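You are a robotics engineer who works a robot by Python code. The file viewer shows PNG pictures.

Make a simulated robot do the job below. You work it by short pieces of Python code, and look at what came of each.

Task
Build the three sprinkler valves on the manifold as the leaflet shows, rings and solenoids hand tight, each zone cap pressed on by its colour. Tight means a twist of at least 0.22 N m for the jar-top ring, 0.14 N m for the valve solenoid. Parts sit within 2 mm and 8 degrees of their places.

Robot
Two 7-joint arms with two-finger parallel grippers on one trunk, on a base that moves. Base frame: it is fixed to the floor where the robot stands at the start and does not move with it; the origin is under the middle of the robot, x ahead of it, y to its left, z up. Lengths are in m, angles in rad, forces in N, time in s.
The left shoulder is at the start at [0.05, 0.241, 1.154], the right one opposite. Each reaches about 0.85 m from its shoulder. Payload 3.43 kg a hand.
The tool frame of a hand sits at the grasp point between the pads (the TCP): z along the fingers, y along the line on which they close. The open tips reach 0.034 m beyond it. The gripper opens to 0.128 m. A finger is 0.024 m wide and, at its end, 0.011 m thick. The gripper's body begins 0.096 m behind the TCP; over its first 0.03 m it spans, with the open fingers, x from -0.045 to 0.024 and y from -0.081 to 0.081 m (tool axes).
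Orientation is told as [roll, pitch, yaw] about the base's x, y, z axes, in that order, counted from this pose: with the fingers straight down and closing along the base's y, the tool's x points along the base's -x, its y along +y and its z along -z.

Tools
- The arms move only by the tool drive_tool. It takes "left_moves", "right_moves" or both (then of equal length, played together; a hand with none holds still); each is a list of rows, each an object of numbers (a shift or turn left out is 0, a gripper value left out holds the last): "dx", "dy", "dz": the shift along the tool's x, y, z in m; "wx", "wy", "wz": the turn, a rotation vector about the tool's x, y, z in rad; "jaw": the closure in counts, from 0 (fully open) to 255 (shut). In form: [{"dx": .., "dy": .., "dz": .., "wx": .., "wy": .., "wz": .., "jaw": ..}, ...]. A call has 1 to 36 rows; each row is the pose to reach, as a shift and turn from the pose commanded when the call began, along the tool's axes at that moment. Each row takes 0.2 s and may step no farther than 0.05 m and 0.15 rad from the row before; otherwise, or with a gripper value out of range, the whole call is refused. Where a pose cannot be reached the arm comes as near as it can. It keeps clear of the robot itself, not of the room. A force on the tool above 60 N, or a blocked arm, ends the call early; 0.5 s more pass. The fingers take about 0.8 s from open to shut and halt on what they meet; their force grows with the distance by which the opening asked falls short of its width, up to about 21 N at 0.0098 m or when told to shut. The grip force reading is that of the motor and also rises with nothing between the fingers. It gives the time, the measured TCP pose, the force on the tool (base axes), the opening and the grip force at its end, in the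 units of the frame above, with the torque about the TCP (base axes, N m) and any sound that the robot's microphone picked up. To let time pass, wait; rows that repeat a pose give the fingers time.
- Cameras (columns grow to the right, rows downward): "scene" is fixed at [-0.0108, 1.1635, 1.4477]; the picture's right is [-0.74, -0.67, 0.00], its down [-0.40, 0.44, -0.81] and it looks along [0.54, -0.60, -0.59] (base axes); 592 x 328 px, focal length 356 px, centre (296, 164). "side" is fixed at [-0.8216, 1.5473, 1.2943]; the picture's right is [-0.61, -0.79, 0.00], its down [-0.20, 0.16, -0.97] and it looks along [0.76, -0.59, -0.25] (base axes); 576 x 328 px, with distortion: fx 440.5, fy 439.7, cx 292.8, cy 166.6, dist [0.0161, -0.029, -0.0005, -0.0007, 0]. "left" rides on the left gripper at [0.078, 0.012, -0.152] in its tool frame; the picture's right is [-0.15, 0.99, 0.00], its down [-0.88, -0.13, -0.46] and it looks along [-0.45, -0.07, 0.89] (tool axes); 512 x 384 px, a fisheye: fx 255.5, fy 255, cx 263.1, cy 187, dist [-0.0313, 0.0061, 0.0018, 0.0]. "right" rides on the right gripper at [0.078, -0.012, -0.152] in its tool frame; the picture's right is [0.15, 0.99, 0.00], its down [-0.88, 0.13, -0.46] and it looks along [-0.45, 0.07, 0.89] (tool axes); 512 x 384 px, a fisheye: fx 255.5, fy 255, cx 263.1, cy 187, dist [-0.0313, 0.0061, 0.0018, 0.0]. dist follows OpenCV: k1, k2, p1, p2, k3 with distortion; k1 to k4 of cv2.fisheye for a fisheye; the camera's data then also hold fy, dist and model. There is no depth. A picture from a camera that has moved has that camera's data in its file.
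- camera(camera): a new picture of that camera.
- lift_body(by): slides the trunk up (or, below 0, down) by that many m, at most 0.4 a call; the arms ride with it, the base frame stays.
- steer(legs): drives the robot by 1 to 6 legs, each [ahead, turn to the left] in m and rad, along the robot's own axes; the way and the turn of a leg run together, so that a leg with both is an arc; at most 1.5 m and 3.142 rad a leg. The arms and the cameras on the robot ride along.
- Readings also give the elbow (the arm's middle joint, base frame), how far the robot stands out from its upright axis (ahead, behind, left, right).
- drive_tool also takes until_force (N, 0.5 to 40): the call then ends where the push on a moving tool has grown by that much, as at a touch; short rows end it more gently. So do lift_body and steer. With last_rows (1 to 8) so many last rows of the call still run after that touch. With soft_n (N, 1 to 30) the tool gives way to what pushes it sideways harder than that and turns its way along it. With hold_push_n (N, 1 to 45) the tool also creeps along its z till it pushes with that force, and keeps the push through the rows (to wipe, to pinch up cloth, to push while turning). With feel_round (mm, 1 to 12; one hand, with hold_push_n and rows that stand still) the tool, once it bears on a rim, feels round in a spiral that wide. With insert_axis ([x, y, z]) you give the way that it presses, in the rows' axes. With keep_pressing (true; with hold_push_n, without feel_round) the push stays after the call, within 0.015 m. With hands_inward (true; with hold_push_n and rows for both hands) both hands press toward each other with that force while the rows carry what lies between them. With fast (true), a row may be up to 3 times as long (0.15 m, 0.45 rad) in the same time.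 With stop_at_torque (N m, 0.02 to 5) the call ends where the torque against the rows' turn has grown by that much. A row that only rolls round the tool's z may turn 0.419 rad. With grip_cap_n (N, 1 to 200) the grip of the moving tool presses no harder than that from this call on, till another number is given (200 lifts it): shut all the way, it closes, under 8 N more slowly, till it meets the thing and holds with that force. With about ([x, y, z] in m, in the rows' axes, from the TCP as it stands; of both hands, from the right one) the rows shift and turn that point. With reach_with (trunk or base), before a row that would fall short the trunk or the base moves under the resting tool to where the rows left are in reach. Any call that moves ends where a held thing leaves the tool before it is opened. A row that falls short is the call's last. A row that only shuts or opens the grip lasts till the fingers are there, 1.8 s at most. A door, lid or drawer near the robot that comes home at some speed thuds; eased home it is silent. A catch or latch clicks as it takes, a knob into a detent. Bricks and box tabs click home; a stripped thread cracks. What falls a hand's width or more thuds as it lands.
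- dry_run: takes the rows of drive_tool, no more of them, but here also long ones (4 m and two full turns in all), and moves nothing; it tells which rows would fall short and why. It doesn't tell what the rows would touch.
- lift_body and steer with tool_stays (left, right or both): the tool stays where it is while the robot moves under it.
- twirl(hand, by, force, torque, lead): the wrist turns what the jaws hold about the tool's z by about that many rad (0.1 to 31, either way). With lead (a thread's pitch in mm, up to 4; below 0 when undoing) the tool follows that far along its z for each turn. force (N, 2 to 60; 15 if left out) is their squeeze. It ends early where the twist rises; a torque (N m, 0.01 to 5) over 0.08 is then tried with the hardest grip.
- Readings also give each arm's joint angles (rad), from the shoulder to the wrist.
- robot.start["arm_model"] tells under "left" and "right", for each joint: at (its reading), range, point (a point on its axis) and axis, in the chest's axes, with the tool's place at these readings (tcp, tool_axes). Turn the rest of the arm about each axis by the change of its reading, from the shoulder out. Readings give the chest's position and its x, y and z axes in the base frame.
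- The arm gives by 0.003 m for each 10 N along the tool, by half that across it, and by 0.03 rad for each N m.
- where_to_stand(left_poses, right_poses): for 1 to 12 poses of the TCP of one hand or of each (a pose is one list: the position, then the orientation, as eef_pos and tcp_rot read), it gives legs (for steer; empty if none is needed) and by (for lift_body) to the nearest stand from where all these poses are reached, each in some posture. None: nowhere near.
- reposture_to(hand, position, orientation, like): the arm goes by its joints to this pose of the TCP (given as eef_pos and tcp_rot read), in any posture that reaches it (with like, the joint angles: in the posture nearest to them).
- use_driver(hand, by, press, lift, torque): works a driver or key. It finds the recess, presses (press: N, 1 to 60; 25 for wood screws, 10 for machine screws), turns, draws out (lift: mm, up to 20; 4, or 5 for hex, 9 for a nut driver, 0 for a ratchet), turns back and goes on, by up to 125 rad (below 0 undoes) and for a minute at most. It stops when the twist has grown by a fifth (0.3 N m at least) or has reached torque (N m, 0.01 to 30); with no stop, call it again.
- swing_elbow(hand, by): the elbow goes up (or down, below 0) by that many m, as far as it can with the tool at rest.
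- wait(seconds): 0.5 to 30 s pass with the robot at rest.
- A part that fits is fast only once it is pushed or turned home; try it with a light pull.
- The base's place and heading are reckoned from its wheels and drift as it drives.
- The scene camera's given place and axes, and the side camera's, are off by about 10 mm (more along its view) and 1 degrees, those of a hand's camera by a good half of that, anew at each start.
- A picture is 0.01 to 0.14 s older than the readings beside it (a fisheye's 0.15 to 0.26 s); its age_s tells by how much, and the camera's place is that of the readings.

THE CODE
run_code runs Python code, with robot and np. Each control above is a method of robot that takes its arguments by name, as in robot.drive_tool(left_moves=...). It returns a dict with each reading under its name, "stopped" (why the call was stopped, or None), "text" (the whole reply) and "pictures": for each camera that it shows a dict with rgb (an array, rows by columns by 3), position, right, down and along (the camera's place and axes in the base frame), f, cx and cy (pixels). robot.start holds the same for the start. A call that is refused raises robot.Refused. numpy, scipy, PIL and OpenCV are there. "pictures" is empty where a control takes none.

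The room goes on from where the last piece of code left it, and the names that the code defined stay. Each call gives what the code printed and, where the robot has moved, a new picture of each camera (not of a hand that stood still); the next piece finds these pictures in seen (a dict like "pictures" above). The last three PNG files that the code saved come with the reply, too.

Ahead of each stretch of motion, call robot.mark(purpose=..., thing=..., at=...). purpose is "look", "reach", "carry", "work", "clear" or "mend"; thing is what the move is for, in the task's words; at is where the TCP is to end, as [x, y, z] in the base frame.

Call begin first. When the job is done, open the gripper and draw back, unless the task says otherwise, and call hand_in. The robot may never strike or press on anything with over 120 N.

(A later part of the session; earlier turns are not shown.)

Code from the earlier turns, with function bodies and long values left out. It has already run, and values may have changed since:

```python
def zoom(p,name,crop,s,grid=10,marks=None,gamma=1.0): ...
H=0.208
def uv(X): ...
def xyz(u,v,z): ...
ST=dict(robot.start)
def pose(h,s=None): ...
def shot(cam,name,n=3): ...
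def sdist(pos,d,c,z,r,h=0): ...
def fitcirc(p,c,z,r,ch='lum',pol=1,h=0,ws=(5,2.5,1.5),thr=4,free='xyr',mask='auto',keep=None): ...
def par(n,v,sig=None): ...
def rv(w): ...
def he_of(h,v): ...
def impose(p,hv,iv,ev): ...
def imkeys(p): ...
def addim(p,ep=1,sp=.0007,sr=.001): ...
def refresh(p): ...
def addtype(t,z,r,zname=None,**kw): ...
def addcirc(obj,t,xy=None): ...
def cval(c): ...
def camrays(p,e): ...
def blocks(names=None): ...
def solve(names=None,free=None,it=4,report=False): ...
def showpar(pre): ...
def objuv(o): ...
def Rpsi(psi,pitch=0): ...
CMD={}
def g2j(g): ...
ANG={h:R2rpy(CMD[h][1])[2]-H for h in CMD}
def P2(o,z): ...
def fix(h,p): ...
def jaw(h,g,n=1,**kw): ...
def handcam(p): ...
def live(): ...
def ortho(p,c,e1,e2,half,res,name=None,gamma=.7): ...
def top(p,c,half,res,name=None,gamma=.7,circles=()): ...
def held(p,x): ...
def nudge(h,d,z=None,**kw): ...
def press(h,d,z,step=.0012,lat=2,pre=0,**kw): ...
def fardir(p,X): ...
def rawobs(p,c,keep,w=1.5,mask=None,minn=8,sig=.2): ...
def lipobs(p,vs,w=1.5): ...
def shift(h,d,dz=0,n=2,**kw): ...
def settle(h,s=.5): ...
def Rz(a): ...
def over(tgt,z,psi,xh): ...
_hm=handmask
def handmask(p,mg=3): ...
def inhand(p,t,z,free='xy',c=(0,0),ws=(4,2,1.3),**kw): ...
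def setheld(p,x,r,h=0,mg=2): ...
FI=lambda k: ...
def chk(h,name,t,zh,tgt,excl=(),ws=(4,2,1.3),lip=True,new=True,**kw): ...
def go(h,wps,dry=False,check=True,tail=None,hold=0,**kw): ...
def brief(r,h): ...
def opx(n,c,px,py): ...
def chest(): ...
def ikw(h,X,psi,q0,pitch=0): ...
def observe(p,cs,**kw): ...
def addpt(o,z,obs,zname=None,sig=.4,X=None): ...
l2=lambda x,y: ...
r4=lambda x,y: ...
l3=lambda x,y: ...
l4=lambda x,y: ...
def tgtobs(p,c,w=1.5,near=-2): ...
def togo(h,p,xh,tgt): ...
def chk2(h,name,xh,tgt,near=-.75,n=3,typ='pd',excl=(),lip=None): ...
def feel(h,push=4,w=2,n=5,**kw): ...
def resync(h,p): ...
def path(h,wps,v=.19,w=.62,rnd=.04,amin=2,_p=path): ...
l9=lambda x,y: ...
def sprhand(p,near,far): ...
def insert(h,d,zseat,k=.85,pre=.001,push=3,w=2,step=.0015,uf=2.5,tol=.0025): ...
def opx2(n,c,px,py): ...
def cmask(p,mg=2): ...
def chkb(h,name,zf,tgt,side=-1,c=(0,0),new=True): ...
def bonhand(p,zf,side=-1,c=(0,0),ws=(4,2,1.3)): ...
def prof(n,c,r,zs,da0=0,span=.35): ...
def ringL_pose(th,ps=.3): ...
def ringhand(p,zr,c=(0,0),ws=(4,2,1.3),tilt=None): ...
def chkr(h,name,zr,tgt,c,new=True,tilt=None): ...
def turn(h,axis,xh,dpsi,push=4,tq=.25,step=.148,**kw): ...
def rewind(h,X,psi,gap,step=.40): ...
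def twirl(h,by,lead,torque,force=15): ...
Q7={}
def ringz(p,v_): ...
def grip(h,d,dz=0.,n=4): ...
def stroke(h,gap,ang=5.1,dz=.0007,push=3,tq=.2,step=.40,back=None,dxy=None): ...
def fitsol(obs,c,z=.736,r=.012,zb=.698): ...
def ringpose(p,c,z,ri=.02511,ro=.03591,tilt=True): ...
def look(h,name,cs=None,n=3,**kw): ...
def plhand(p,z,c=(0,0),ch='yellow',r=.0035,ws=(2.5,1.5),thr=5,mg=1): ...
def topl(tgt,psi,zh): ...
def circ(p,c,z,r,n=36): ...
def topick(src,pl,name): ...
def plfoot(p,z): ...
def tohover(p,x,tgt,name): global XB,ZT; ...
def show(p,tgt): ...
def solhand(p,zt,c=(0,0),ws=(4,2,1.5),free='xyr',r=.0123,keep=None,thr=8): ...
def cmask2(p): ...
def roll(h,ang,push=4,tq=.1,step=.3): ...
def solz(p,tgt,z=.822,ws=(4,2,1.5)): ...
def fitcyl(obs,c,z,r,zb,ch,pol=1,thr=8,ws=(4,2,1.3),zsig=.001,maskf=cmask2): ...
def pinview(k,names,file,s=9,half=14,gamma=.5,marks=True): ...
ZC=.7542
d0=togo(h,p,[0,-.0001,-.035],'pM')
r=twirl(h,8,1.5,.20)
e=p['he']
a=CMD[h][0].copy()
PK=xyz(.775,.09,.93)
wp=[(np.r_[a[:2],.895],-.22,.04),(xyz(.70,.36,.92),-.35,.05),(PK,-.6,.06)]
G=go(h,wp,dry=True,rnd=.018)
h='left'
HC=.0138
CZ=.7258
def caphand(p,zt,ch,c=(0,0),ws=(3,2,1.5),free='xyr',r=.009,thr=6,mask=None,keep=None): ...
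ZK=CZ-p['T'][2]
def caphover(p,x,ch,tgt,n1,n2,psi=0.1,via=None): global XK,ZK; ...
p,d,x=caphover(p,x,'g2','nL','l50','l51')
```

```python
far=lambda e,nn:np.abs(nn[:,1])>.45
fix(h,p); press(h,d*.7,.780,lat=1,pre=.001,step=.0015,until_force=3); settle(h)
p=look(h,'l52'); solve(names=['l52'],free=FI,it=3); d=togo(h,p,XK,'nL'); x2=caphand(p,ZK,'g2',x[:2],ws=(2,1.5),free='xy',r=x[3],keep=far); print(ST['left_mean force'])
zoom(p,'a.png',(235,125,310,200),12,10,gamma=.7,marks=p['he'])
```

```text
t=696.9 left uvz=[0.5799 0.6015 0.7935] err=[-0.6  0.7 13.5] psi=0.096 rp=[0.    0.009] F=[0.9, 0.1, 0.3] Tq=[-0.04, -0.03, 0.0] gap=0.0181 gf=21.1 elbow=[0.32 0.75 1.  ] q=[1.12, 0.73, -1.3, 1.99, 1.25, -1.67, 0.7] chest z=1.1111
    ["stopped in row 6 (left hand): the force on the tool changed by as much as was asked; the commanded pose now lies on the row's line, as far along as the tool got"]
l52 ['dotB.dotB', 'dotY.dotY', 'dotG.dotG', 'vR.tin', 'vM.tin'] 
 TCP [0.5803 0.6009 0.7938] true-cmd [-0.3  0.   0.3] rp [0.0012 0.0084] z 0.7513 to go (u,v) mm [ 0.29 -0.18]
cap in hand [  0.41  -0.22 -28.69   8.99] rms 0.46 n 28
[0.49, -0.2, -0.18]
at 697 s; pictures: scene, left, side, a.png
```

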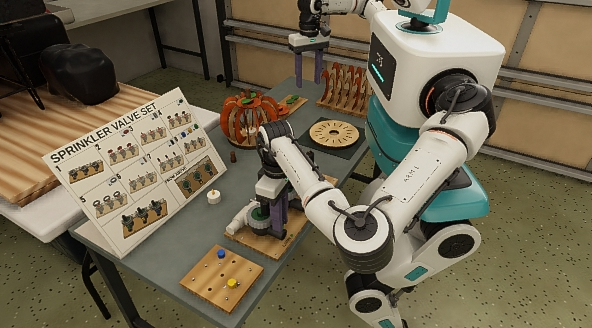

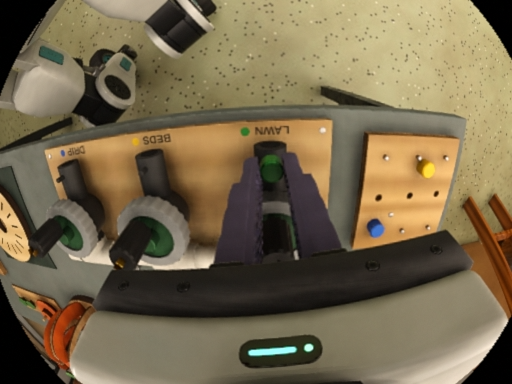

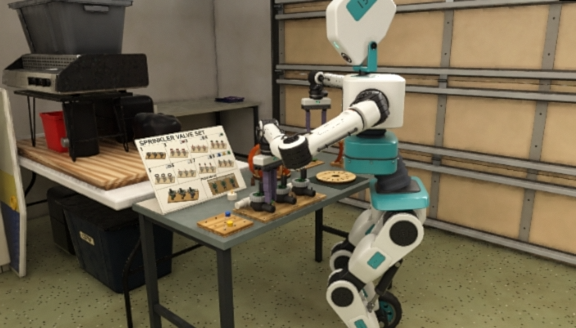

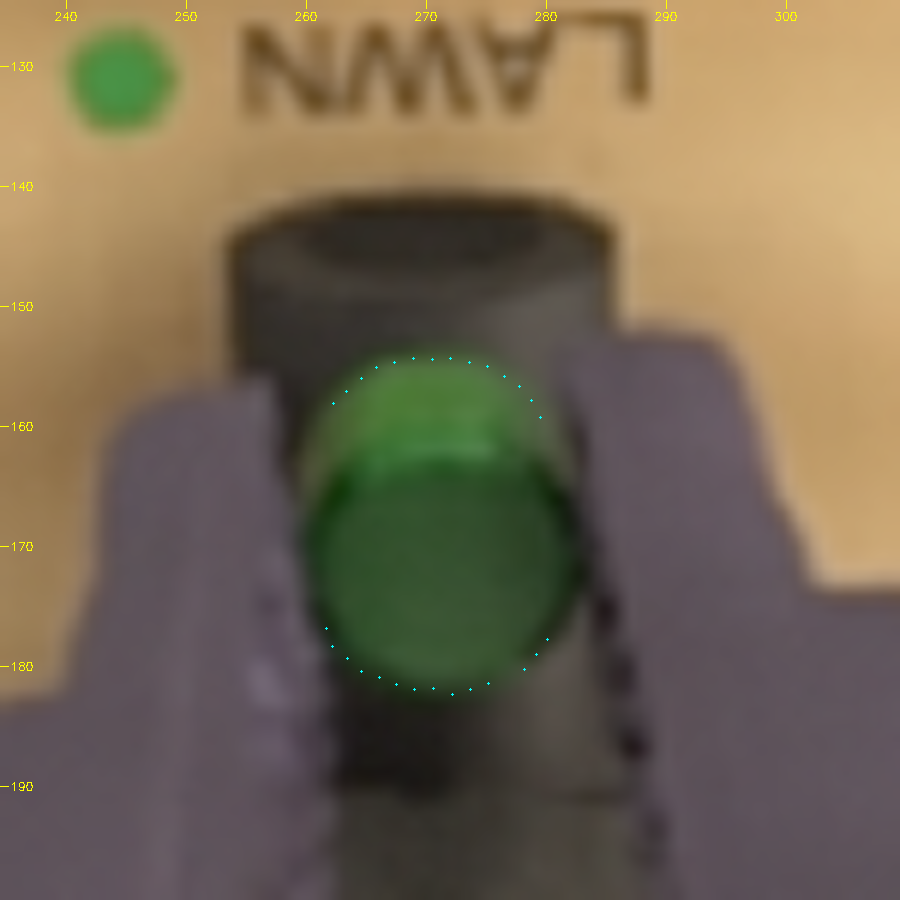

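```python
robot.mark(purpose='work',thing='green zone cap (press home)',at=over('nL',.785,.1,XK).tolist())
fix(h,p); press(h,d*.0,.777,lat=1,pre=.001,step=.0012,until_force=14); settle(h)
p=look(h,'l53'); solve(names=['l53'],free=FI,it=3); d=togo(h,p,XK,'nL'); x2=caphand(p,ZK,'g2',x[:2],ws=(3,1.5),free='xy',r=x[3],keep=far); print(ST['left_mean force'])
zoom(p,'a.png',(235,125,310,200),12,10,gamma=.7,marks=p['he'])
```

```text
t=700.8 left uvz=[0.5796 0.6014 0.7829] err=[-0.7  0.5  5.9] psi=0.094 rp=[0.003 0.005] F=[0.1, -1.0, 12.9] Tq=[-0.01, 0.04, -0.02] gap=0.0183 gf=21.2 elbow=[0.32 0.76 1.  ] q=[1.1, 0.73, -1.31, 1.98, 1.23, -1.65, 0.69] chest z=1.1102
    ['heard: snap']
l53 ['dotB.dotB', 'dotY.dotY', 'dotG.dotG', 'vR.tin', 'vM.tin'] 
 TCP [0.5805 0.6007 0.7835] true-cmd [ 0.2 -0.1  6.5] rp [0.0018 0.0039] z 0.7410 to go (u,v) mm [-0.11 -0.09]
cap in hand [  0.63  -0.02 -28.69   8.99] rms 0.38 n 19
[-0.65, -0.61, 13.37]
at 701 s; pictures: scene, left, side, a.png
```

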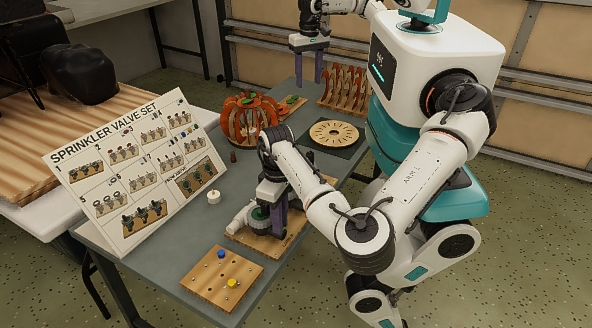

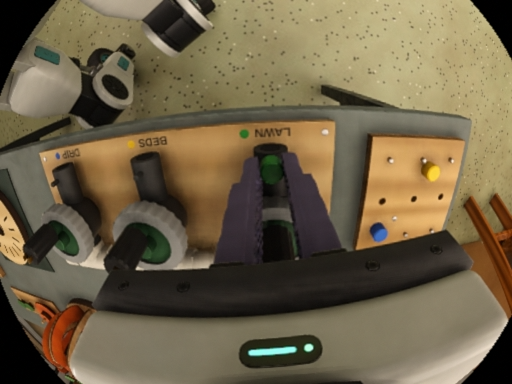

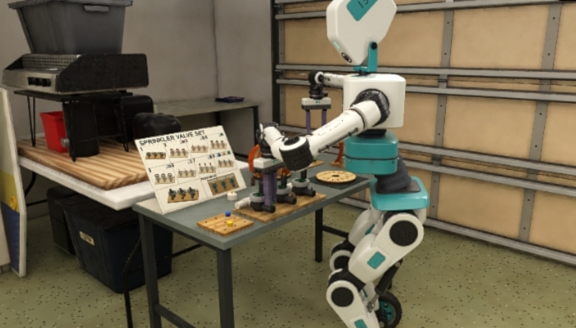

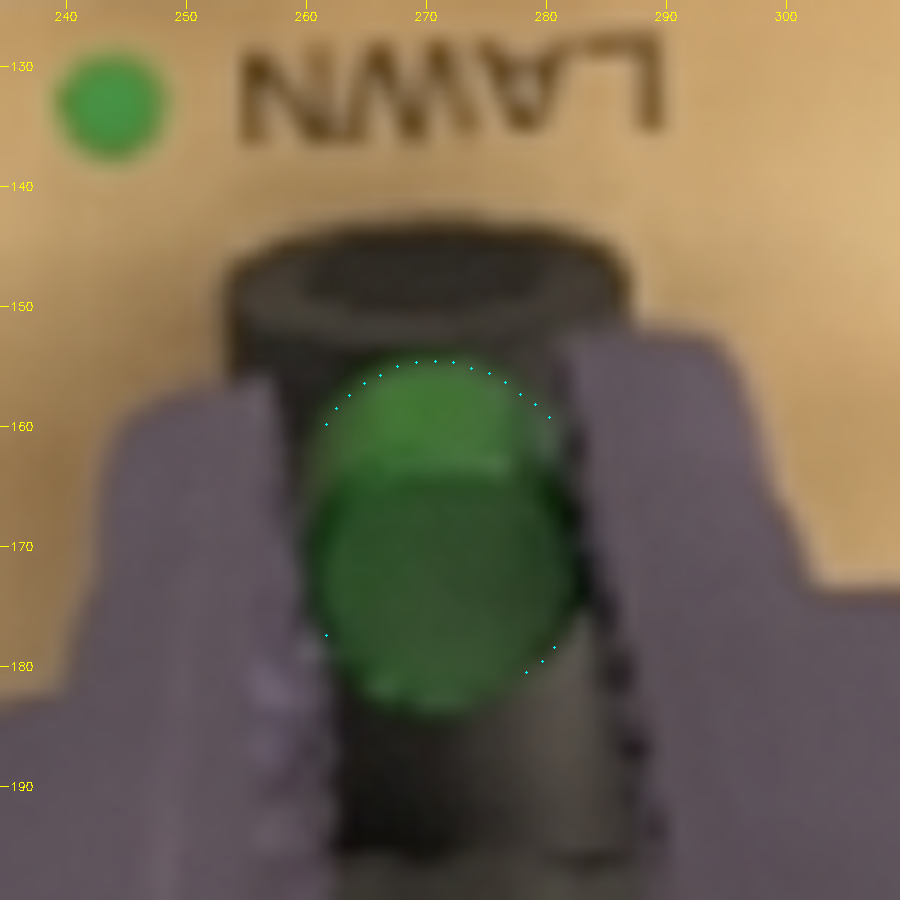

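```python
def pullcheck(zcmd_gap):
    shift(h,np.zeros(2),zcmd_gap,n=2); z0=pose(h)[0][2]; f0=ST[h+'_force'][2]
    r=shift(h,np.zeros(2),.003,n=4,until_force=3); settle(h); print('rose %.1f mm, force'%((pose(h)[0][2]-z0)*1e3),f0,ST[h+'_mean force']); return r
robot.mark(purpose='work',thing='green zone cap (light pull)',at=(pose(h)[0]+[0,0,.001]).tolist())
pullcheck(.0062)
p=look(h,'l54'); solve(names=['l54'],free=FI,it=3); d=togo(h,p,XK,'nL')
zoom(p,'a.png',(235,125,310,200),12,10,gamma=.7)
```

```text
t=701.8 left uvz=[0.5796 0.6014 0.7827] err=[-0.7  0.5 -0.5] psi=0.094 rp=[0.002 0.007] F=[0.6, 1.2, 1.5] Tq=[0.04, -0.08, -0.01] gap=0.0176 gf=21.3 elbow=[0.33 0.75 1.  ] q=[1.1, 0.73, -1.31, 1.98, 1.23, -1.65, 0.69] chest z=1.1096
t=703.0 left uvz=[0.5796 0.6013 0.7827] err=[-0.7  0.4 -3.5] psi=0.096 rp=[0.003 0.007] F=[1.1, 0.1, 0.3] Tq=[0.05, -0.03, -0.03] gap=0.0176 gf=21.3 elbow=[0.32 0.76 1.  ] q=[1.1, 0.73, -1.31, 1.98, 1.23, -1.65, 0.7] chest z=1.1099
    ["stopped in row 3 (left hand): the force on the tool changed by as much as was asked; the commanded pose now lies on the row's line, as far along as the tool got"]
rose 0.0 mm, force 1.5 [1.2, 1.27, -0.43]
l54 ['dotB.dotB', 'dotY.dotY', 'dotG.dotG', 'vR.tin', 'vM.tin'] 
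 TCP [0.5803 0.6007 0.7834] true-cmd [ 0.1 -0.2 -2.8] rp [0.0029 0.0024] z 0.7409 to go (u,v) mm [-0.04 -0.09]
at 703 s; pictures: scene, side, a.png
```

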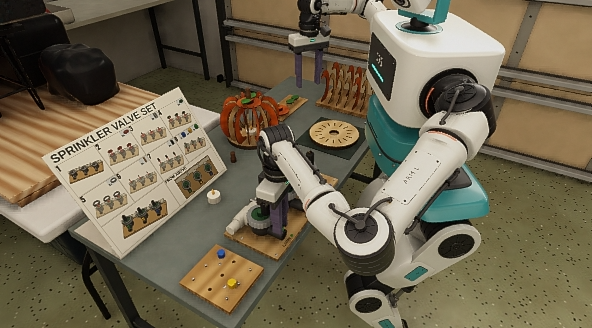

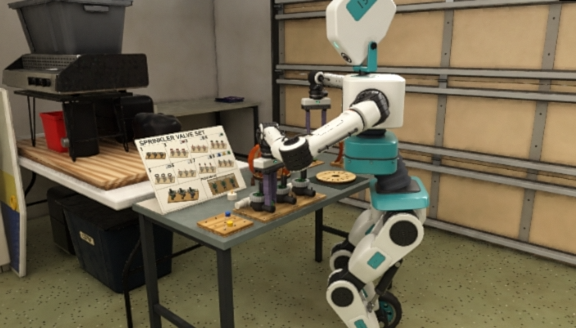

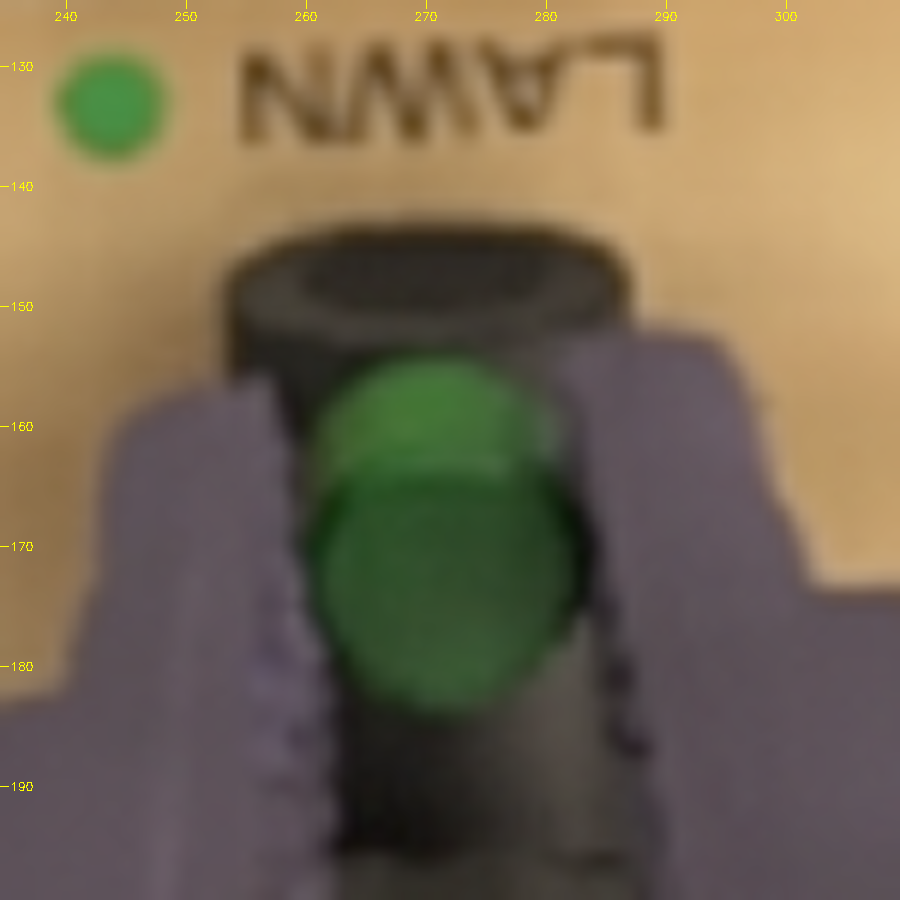

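```python
def tocap(cap,psi,ch,name,thing):
    global ZK
    a=CMD[h][0].copy(); va=uv(a)[1]
    robot.mark(purpose='clear',thing='zone cap on its pin',at=(a+[0,0,.03]).tolist())
    jaw(h,.031)
    robot.mark(purpose='reach',thing=thing,at=P2(cap,ZC).tolist())
    wp=[(xyz(uv(a)[0]-.004,va,.82),None,.031),(xyz(.574,.68,.815),psi*.5,.031),(P2(cap,.79),psi,.031),(P2(cap,ZC),psi,.031)]
    G=go(h,wp,dry=True,rnd=.018,tail=(.009,3)); print(np.array([np.r_[uv(g[:3]),g[3]] for g in G]).round(3).tolist())
    go(h,wp,rnd=.018,tail=(.009,3)); settle(h)
    p=look(h,name); solve(names=[name],free=FI,it=3); ZK=CZ-p['T'][2]; c=Rz(-(psi+H))@(P2(cap,0)-np.r_[p['T'][:2],0]); print('T',uv(p['T']),'model',c[:2]*1e3)
    x=caphand(p,ZK,ch,c[:2]); zoom(p,'a.png',(240,135,305,200),14,10,gamma=.8,marks=p['he']); return p,x
fix(h,p); p,x=tocap('cY',.6,'y2','l55','yellow zone cap')
```

```text
t=704.2 left uvz=[0.5785 0.6005 0.7834] err=[-1.9 -0.2 -0. ] psi=0.096 rp=[0.002 0.007] F=[0.3, 0.1, 0.1] Tq=[-0.01, 0.02, 0.02] gap=0.0311 gf=0.1 elbow=[0.32 0.76 1.  ] q=[1.1, 0.73, -1.31, 1.98, 1.23, -1.65, 0.7] chest z=1.1099
11 every row is in reach
[[0.578, 0.601, 0.803, 0.1], [0.576, 0.619, 0.819, 0.146], [0.575, 0.654, 0.817, 0.235], [0.577, 0.689, 0.813, 0.327], [0.586, 0.722, 0.804, 0.428], [0.596, 0.755, 0.796, 0.53], [0.602, 0.777, 0.779, 0.598], [0.602, 0.778, 0.763, 0.6]]
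t=706.7 left uvz=[0.6007 0.7796 0.755 ] err=[-1.4  1.7  0.8] psi=0.597 rp=[0.    0.004] F=[0.1, -0.4, -0.4] Tq=[-0.01, 0.02, 0.01] gap=0.0311 gf=0.0 elbow=[0.3  0.76 1.01] q=[1.08, 0.8, -1.2, 1.45, 1.24, -1.54, 0.6] chest z=1.1099
T [0.6012 0.7781 0.7551] model [ 0.662  -0.5984]
cap in hand [  0.78  -1.18 -29.26   9.09] rms 0.47 n 34
at 707 s; pictures: scene, left, side, a.png
```

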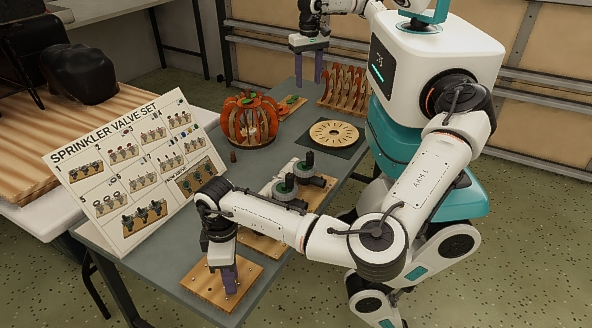

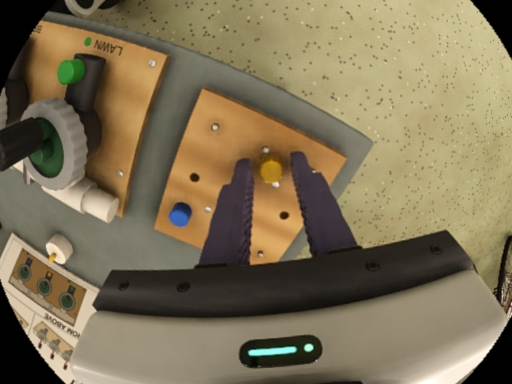

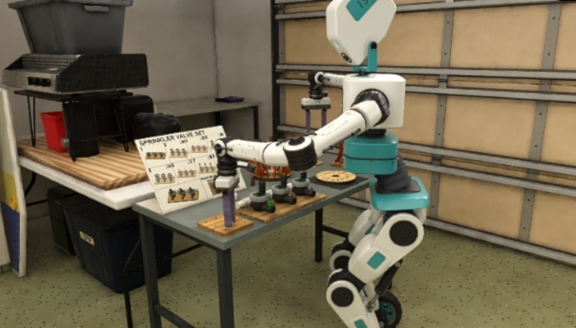

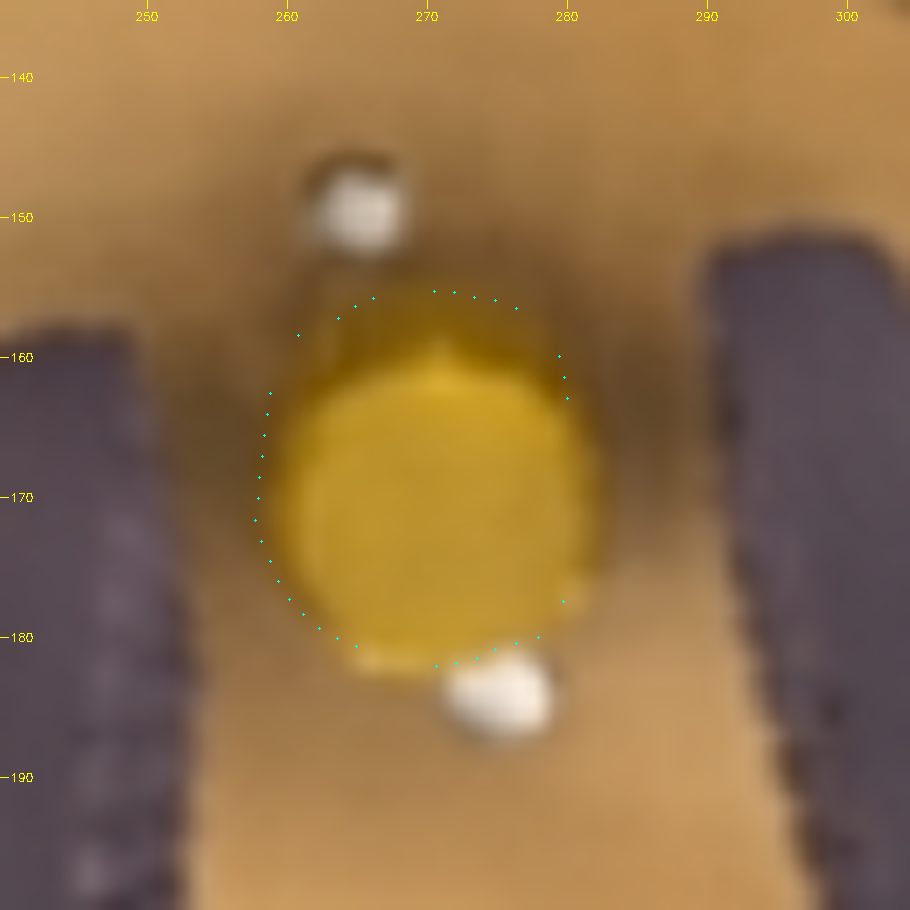

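```python
def capz(p,tgt,ch,z=.7565,free='z'):
    x,e,rms=fitcirc(p,P2(tgt,0),z,.009,ch,1,HC,ws=(4,2,1.5),thr=6,free=free,mask=cmask2(p) if ch!='b2' else _hm(p,1)); p['he']=e
    print(p['name'],tgt,'cap top %.4f bottom %.4f off'%(x[2],x[2]-HC),(uv(np.r_[x[:2]-P2(tgt,0)[:2],0])[:2]*1e3).round(2),'rms %.2f n %d'%(rms,len(e))); return x
capz(p,'nL','g2'); zoom(p,'c.png',(40,40,120,110),10,10,gamma=.7,marks=p['he'])
xt,e,rms=fitcirc(handcam(p),x[:2],ZK,.009,'yellow',1,0,ws=(2,1.5),thr=6,free='xyr',mask=None); print(xt*1e3,rms,len(e))
x=np.r_[xt[:3],.009]
p,d,x=caphover(p,x,'y2','nM','l56','l57')
```

```text
l55 nL cap top 0.7570 bottom 0.7432 off [0. 0.] rms 0.21 n 55
[  0.7211  -0.4349 -29.2605   9.3843] 0.2557336204795638 43
t=708.0 left uvz=[0.6008 0.7795 0.7551] err=[-1.3  1.6  0.9] psi=0.597 rp=[0.    0.004] F=[0.4, 0.1, 0.0] Tq=[0.03, -0.02, 0.01] gap=0.0179 gf=21.2 elbow=[0.3  0.76 1.01] q=[1.08, 0.8, -1.2, 1.45, 1.24, -1.54, 0.6] chest z=1.1099
cap in hand [  0.99   0.28 -29.26   9.  ] rms 0.43 n 23
16 every row is in reach
[[0.602, 0.778, 0.774, 0.598], [0.597, 0.763, 0.79, 0.517], [0.59, 0.743, 0.797, 0.399], [0.583, 0.722, 0.804, 0.282], [0.576, 0.701, 0.811, 0.163], [0.572, 0.673, 0.816, 0.1], [0.573, 0.637, 0.817, 0.1], [0.573, 0.601, 0.818, 0.1], [0.573, 0.565, 0.819, 0.1], [0.574, 0.529, 0.821, 0.1], [0.575, 0.494, 0.819, 0.1], [0.579, 0.483, 0.811, 0.1]]
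t=712.0 left uvz=[0.5771 0.4846 0.7996] err=[-1.8  1.6  1. ] psi=0.096 rp=[0.002 0.005] F=[-0.3, 0.2, 0.0] Tq=[-0.01, 0.03, 0.0] gap=0.0179 gf=20.5 elbow=[0.39 0.72 1.  ] q=[1.15, 0.47, -1.42, 2.1, 1.23, -1.72, 1.08] chest z=1.1134
l57 ['dotB.dotB', 'dotY.dotY', 'dotG.dotG', 'vR.tin', 'vL.tin'] 
 TCP [0.5776 0.4835 0.7996] true-cmd [-1.3  0.6  1.1] rp [0.0022 0.0057] z 0.7566 to go (u,v) mm [ 1.52 -0.65]
cap in hand [ -0.83   0.05 -29.26   9.  ] rms 0.42 n 17
at 713 s; pictures: scene, left, side, c.png, b.png, a.png
```

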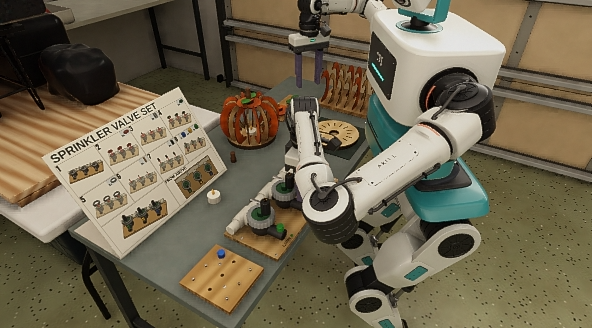

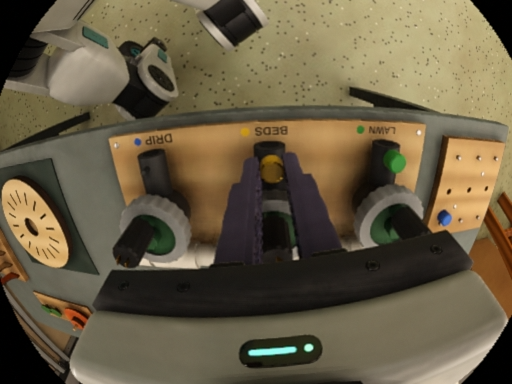

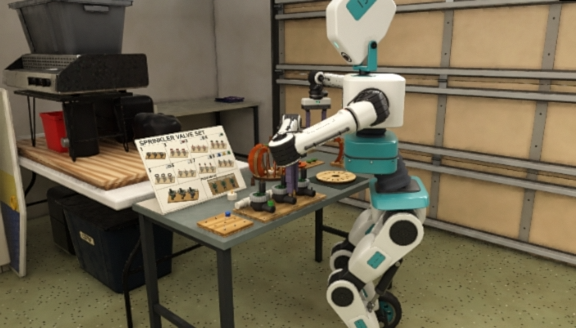

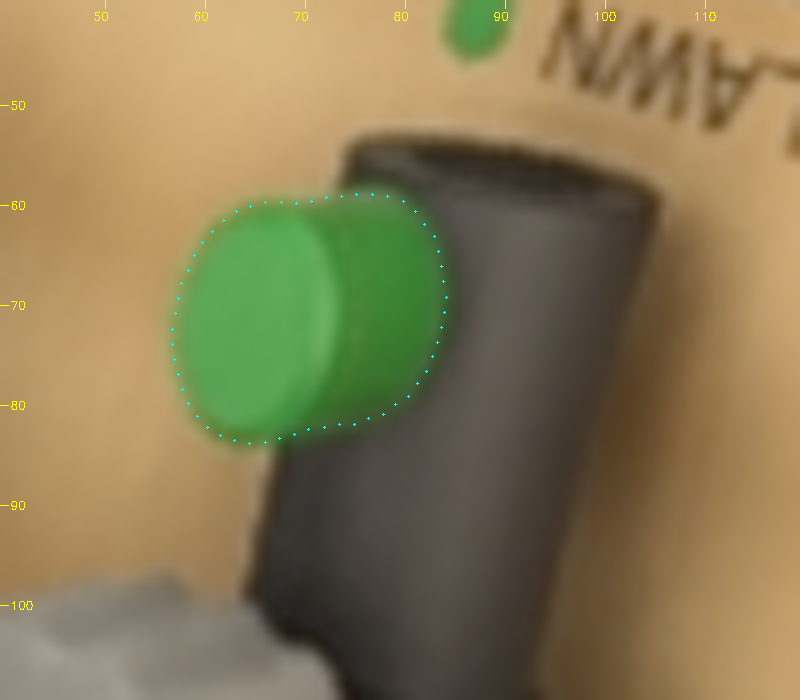

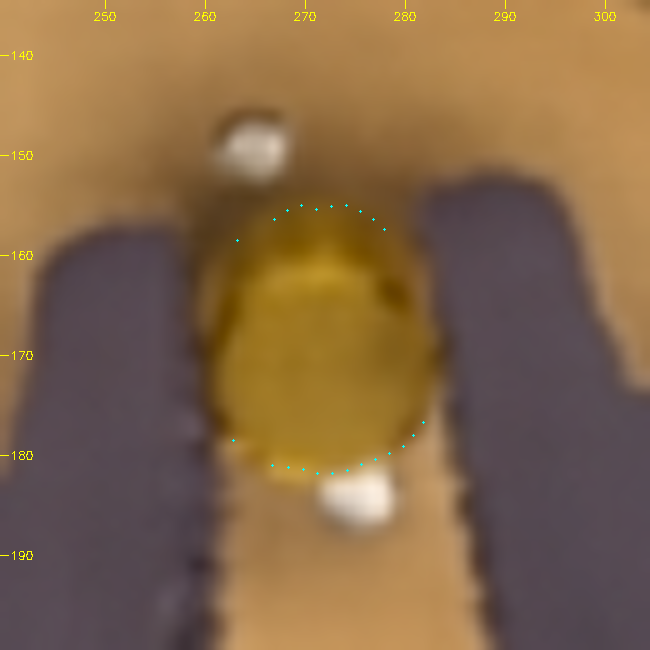

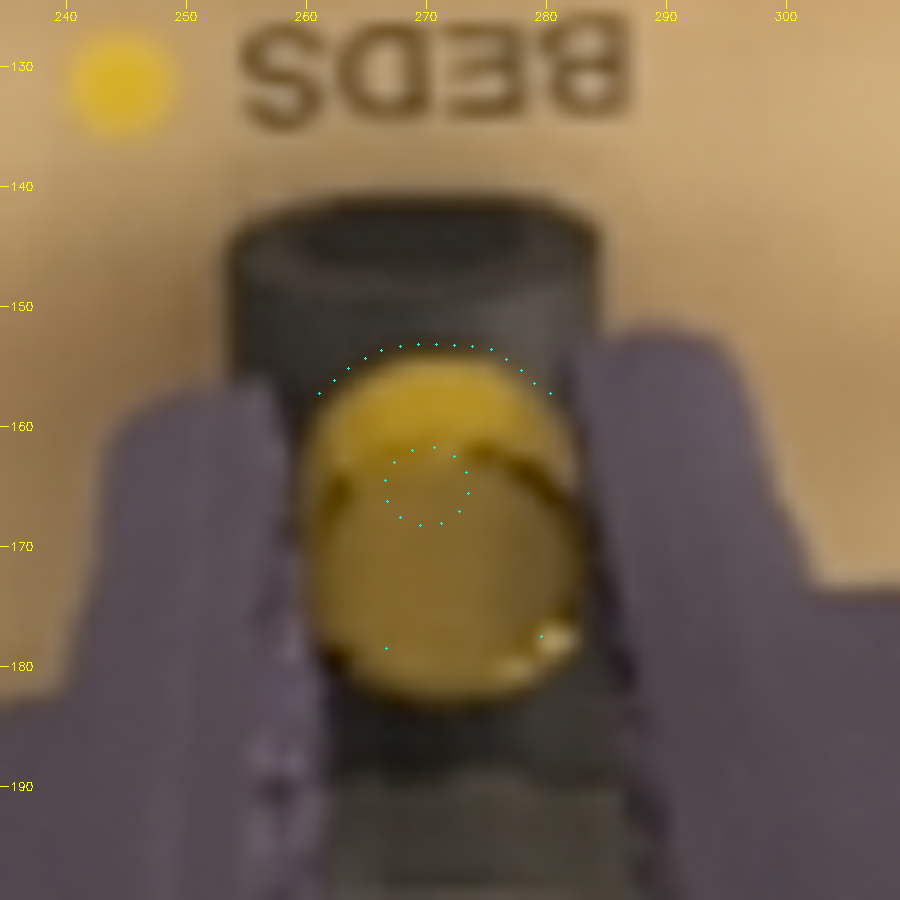

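```python
x=caphand(p,ZK,'lum',x[:2],ws=(2,1.5),free='xy',r=.009,keep=far); x_=caphand(p,ZK,'yellow',x[:2],ws=(2,1.5),free='xy',r=.009,keep=far)
XK=np.array([(x[0]+x_[0])/2,0.,ZK-HC]); d=togo(h,p,XK,'nM')
fix(h,p); press(h,d*.75,.787,lat=2,pre=.0008,step=.0015,until_force=3); settle(h)
p=look(h,'l58'); solve(names=['l58'],free=FI,it=3); d=togo(h,p,XK,'nM'); x2=caphand(p,ZK,'lum',x[:2],ws=(2,1.5),free='xy',r=x[3],keep=far); print(ST['left_mean force'])
zoom(p,'a.png',(235,125,310,200),12,10,gamma=.7,marks=p['he'])
```

```text
cap in hand [  0.56   0.15 -29.26   9.  ] rms 0.46 n 18
cap in hand [  0.75   0.03 -29.26   9.  ] rms 0.38 n 21
l57 ['dotB.dotB', 'dotY.dotY', 'dotG.dotG', 'vR.tin', 'vL.tin'] 
 TCP [0.5776 0.4835 0.7996] true-cmd [-1.3  0.6  1.1] rp [0.0022 0.0057] z 0.7566 to go (u,v) mm [ 1.86 -0.62]
t=714.8 left uvz=[0.5792 0.4829 0.7864] err=[ 0.2 -0.2 -0.6] psi=0.096 rp=[0.002 0.005] F=[0.5, -0.6, -1.1] Tq=[-0.02, 0.04, -0.04] gap=0.0179 gf=21.2 elbow=[0.4  0.72 0.99] q=[1.13, 0.46, -1.44, 2.08, 1.2, -1.7, 1.07] chest z=1.1134
l58 ['dotB.dotB', 'dotY.dotY', 'dotG.dotG', 'vR.tin', 'vL.tin'] 
 TCP [0.5792 0.4825 0.7875] true-cmd [ 0.2 -0.5  0.5] rp [0.0026 0.005 ] z 0.7444 to go (u,v) mm [0.26 0.34]
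cap in hand [  0.45   0.14 -29.26   9.  ] rms 0.31 n 21
[-0.18, 0.14, 0.19]
at 715 s; pictures: scene, left, side, a.png
```

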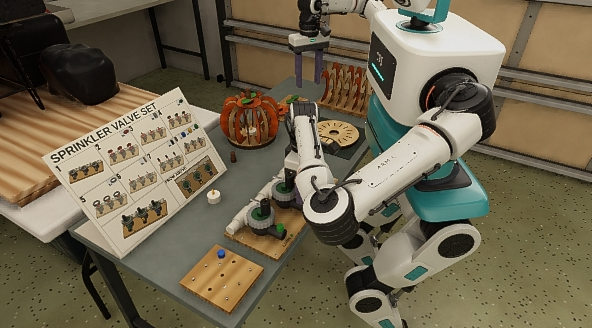

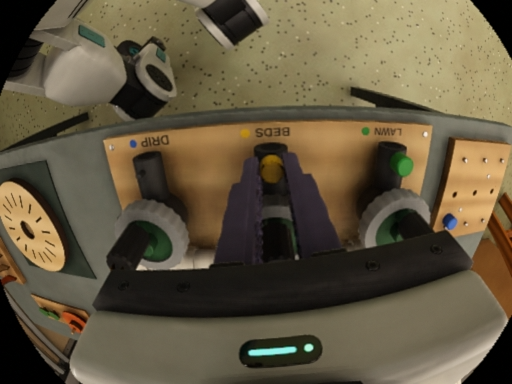

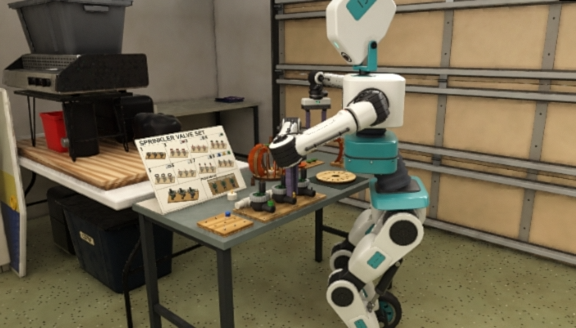

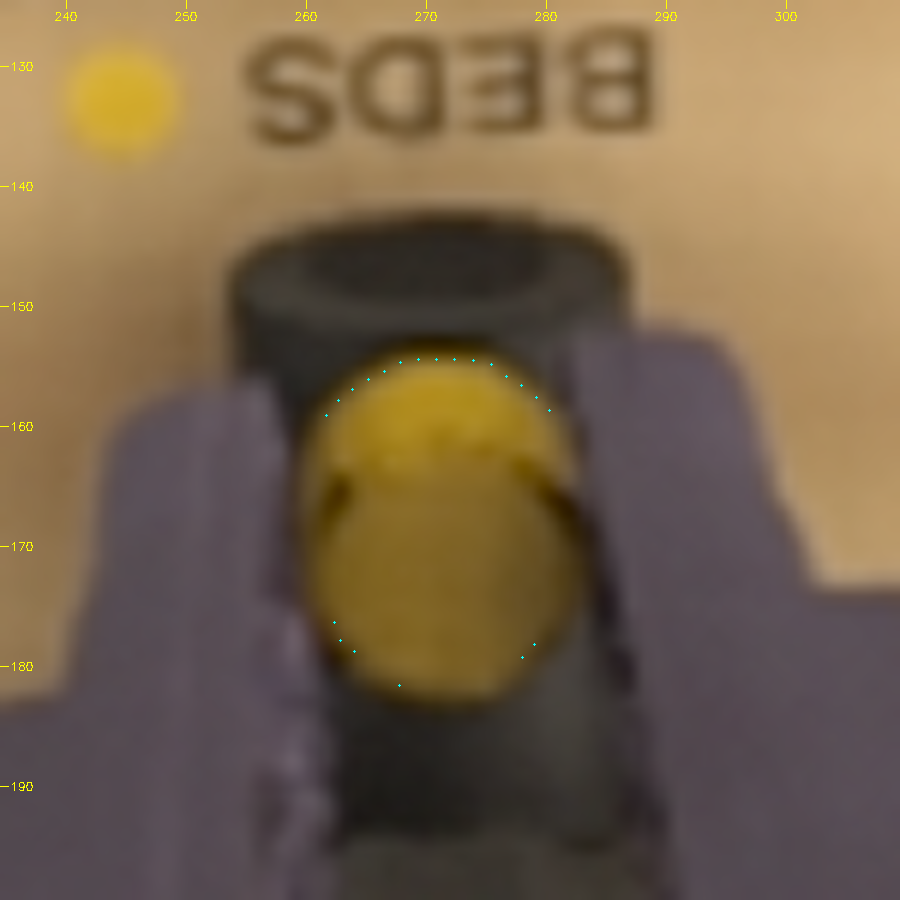

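```python
robot.mark(purpose='work',thing='yellow zone cap (press home)',at=over('nM',.785,.1,XK).tolist())
fix(h,p); r=press(h,d*.0,.7785,lat=1,pre=.001,step=.0012,until_force=14); settle(h)
p=look(h,'l59'); solve(names=['l59'],free=FI,it=3); d=togo(h,p,XK,'nM'); x2=caphand(p,ZK,'lum',x[:2],ws=(3,1.5),free='xy',r=x[3],keep=far); print(ST['left_mean force'])
zoom(p,'a.png',(235,125,310,200),12,10,gamma=.7,marks=p['he'])
```

```text
t=717.1 left uvz=[0.579  0.4827 0.783 ] err=[-0.2  0.2  4.5] psi=0.093 rp=[0.004 0.001] F=[-1.4, 2.4, 13.5] Tq=[0.04, 0.02, -0.03] gap=0.0183 gf=20.9 elbow=[0.4  0.72 0.99] q=[1.13, 0.46, -1.44, 2.08, 1.18, -1.7, 1.06] chest z=1.1135
    ['heard: snap']
l59 ['dotB.dotB', 'dotY.dotY', 'dotG.dotG', 'vR.tin', 'vL.tin'] 
 TCP [0.5793 0.4828 0.7837] true-cmd [0.2 0.2 5.2] rp [0.0041 0.0011] z 0.7406 to go (u,v) mm [-0.07  0.03]
cap in hand [  1.05  -0.01 -29.26   9.  ] rms 0.47 n 17
[-1.26, 2.13, 13.23]
at 718 s; pictures: scene, left, side, a.png
```

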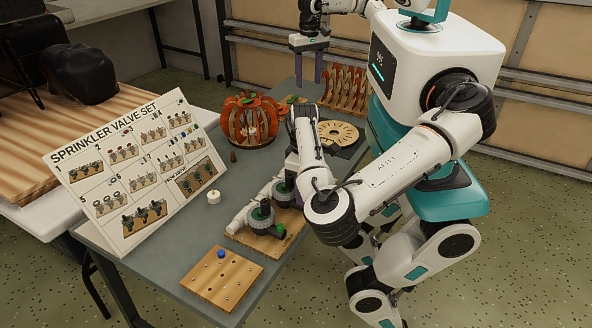

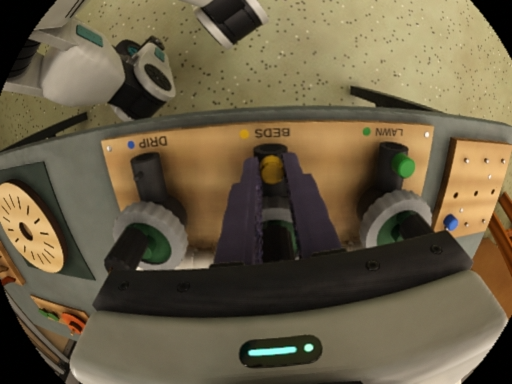

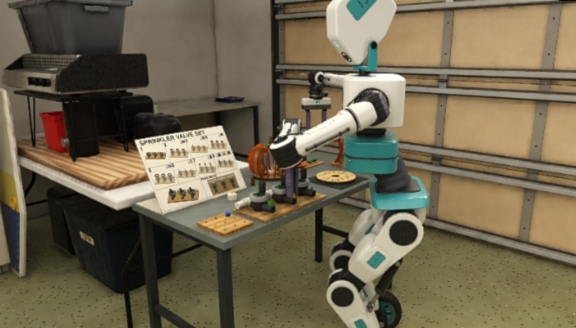

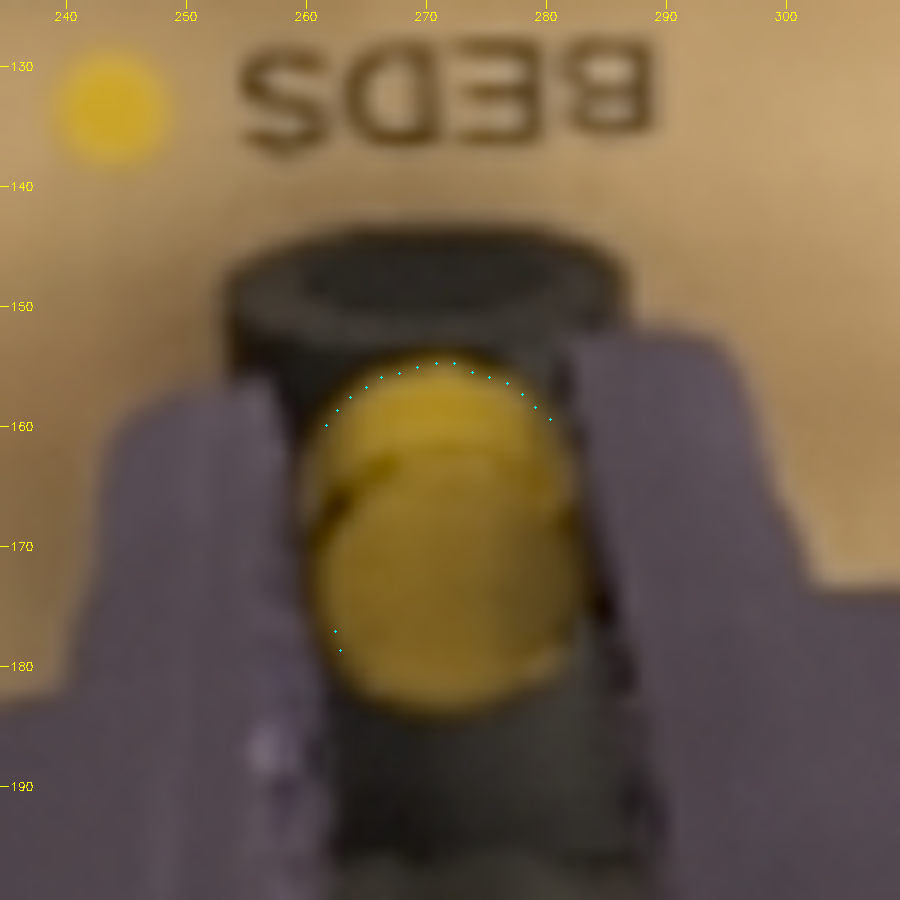

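```python
robot.mark(purpose='work',thing='yellow zone cap (light pull)',at=(pose(h)[0]+[0,0,.001]).tolist())
z0=pose(h)[0][2]; r=pullcheck(.0052)
assert r['stopped'] and pose(h)[0][2]-z0<.0015
CMD[h][0]=p['T'].copy()
p,x=tocap('cB',0.,'b2','l60','blue zone cap')
capz(p,'nL','g2'); 
```

```text
t=718.3 left uvz=[0.5791 0.4827 0.7829] err=[-0.1  0.2 -0.8] psi=0.093 rp=[0.004 0.007] F=[-1.5, 1.3, 2.4] Tq=[0.04, 0.02, -0.02] gap=0.018 gf=21.1 elbow=[0.4  0.72 0.99] q=[1.13, 0.46, -1.44, 2.07, 1.19, -1.7, 1.06] chest z=1.1132
t=719.8 left uvz=[0.5791 0.4828 0.783 ] err=[-0.1  0.3 -3.7] psi=0.092 rp=[0.    0.006] F=[0.1, 0.4, -1.0] Tq=[-0.04, -0.01, -0.03] gap=0.018 gf=21.1 elbow=[0.4  0.72 0.99] q=[1.12, 0.47, -1.44, 2.07, 1.19, -1.7, 1.06] chest z=1.1134
    ["stopped in row 4 (left hand): the force on the tool changed by as much as was asked; the commanded pose now lies on the row's line, as far along as the tool got"]
rose 0.1 mm, force 2.4 [-0.03, 0.16, -0.21]
t=721.1 left uvz=[0.579  0.4828 0.783 ] err=[-0.3  0.1 -0.7] psi=0.092 rp=[0.    0.006] F=[-0.5, 0.0, 0.9] Tq=[0.02, -0.01, -0.04] gap=0.031 gf=0.0 elbow=[0.4  0.72 0.99] q=[1.12, 0.47, -1.44, 2.08, 1.19, -1.7, 1.06] chest z=1.1134
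14 every row is in reach
[[0.577, 0.483, 0.804, 0.1], [0.575, 0.504, 0.819, 0.089], [0.575, 0.542, 0.818, 0.07], [0.575, 0.58, 0.818, 0.051], [0.574, 0.617, 0.817, 0.032], [0.574, 0.655, 0.816, 0.013], [0.586, 0.684, 0.812, 0.0], [0.619, 0.699, 0.804, 0.0], [0.653, 0.713, 0.796, 0.0], [0.677, 0.723, 0.779, 0.0], [0.678, 0.723, 0.763, 0.0]]
t=724.3 left uvz=[0.679  0.7245 0.7533] err=[ 1.2  1.2 -0.9] psi=-0.005 rp=[0.003 0.008] F=[0.8, 0.1, -0.1] Tq=[-0.02, 0.04, 0.05] gap=0.031 gf=0.2 elbow=[0.38 0.74 1.02] q=[1.2, 0.55, -1.35, 1.28, 1.26, -1.51, 0.1] chest z=1.1114
T [0.6787 0.7227 0.7547] model [-0.88    0.5375]
cap in hand [ -0.43   0.24 -28.91   9.14] rms 0.24 n 54
l60 nL cap top 0.7570 bottom 0.7432 off [0. 0.] rms 0.25 n 55
at 725 s; pictures: scene, left, side, a.png
```

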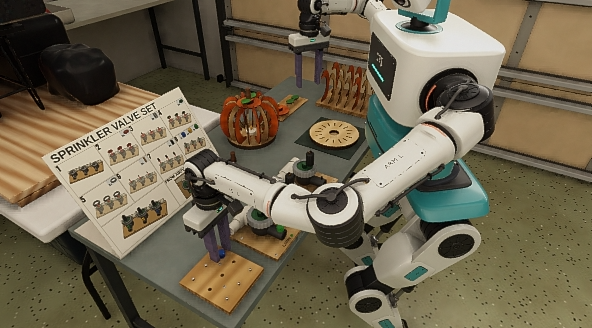

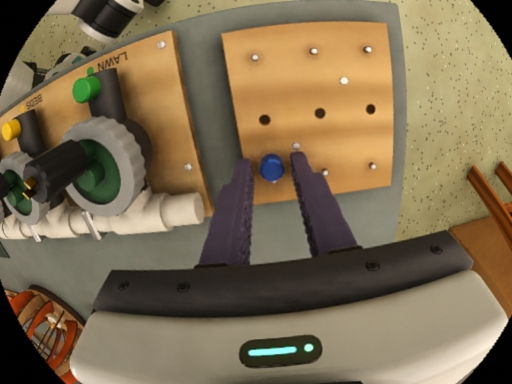

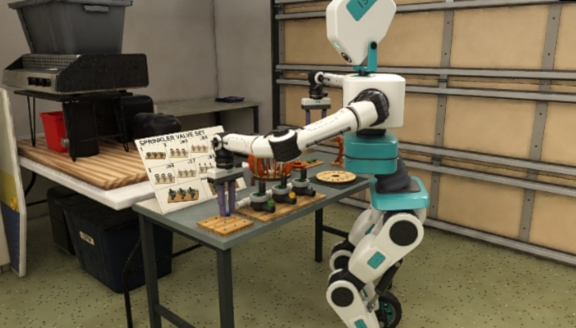

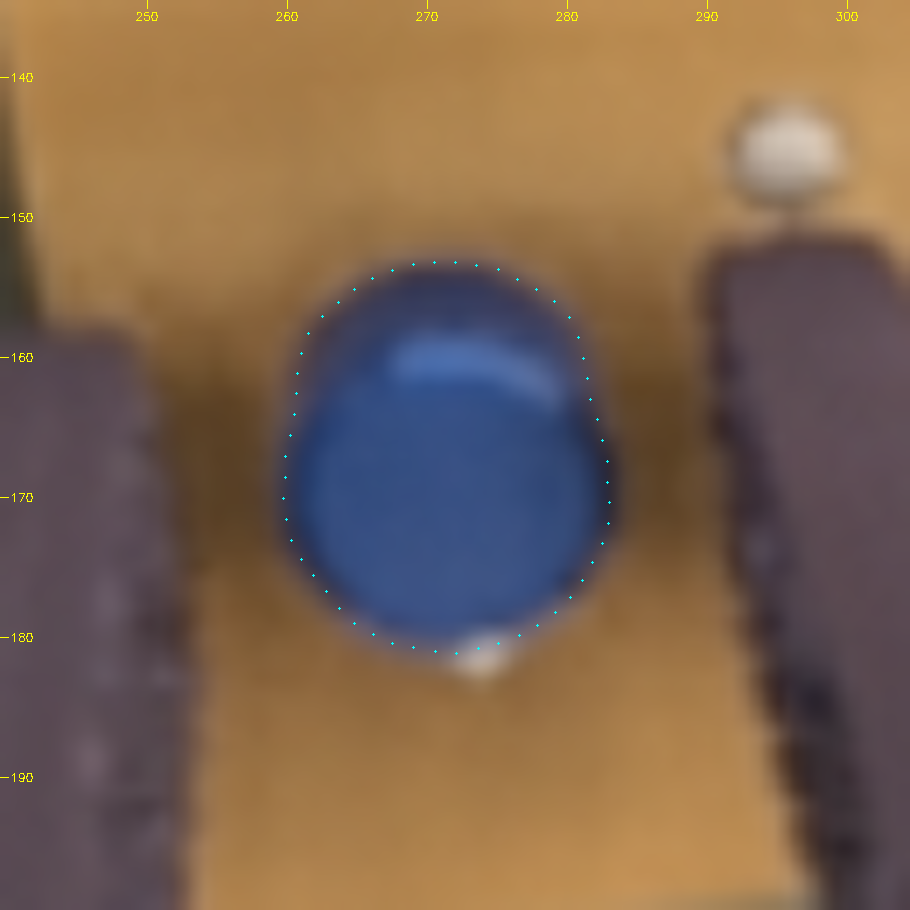

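```python
p,d,x=caphover(p,x,'b2','nR','l61','l62')
```

```text
t=725.6 left uvz=[0.6789 0.7244 0.7533] err=[ 1.1  1.2 -0.9] psi=-0.005 rp=[0.003 0.007] F=[0.6, 0.0, 0.3] Tq=[0.0, -0.01, -0.02] gap=0.0181 gf=21.1 elbow=[0.38 0.74 1.02] q=[1.2, 0.55, -1.35, 1.28, 1.26, -1.51, 0.11] chest z=1.1114
cap in hand [ -0.4   -0.02 -28.91   9.14] rms 0.23 n 31
18 every row is in reach
[[0.677, 0.723, 0.774, 0.001], [0.654, 0.716, 0.792, 0.023], [0.62, 0.705, 0.801, 0.055], [0.586, 0.694, 0.811, 0.087], [0.572, 0.669, 0.815, 0.1], [0.572, 0.632, 0.816, 0.1], [0.573, 0.595, 0.817, 0.1], [0.573, 0.558, 0.818, 0.1], [0.573, 0.522, 0.819, 0.1], [0.573, 0.485, 0.82, 0.1], [0.574, 0.448, 0.82, 0.1], [0.574, 0.411, 0.821, 0.1], [0.575, 0.376, 0.819, 0.1], [0.58, 0.365, 0.81, 0.1]]
t=730.1 left uvz=[0.5788 0.3653 0.7985] err=[-0.7  0.   0.3] psi=0.095 rp=[-0.006  0.007] F=[0.5, -0.7, 0.6] Tq=[0.01, -0.03, 0.01] gap=0.0181 gf=21.3 elbow=[0.48 0.65 1.01] q=[1.25, 0.12, -1.58, 2.03, 1.27, -1.67, 1.4] chest z=1.1101
l62 ['dotB.dotB', 'dotY.dotY', 'dotG.dotG', 'vM.tin', 'vL.tin'] 
 TCP [0.5783 0.3655 0.7995] true-cmd [-1.2  0.2  1.3] rp [-0.0063  0.0067] z 0.7568 to go (u,v) mm [1.5  0.09]
cap in hand [ -0.27  -0.07 -28.91   9.14] rms 0.65 n 24
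at 731 s; pictures: scene, left, side, b.png, a.png
```

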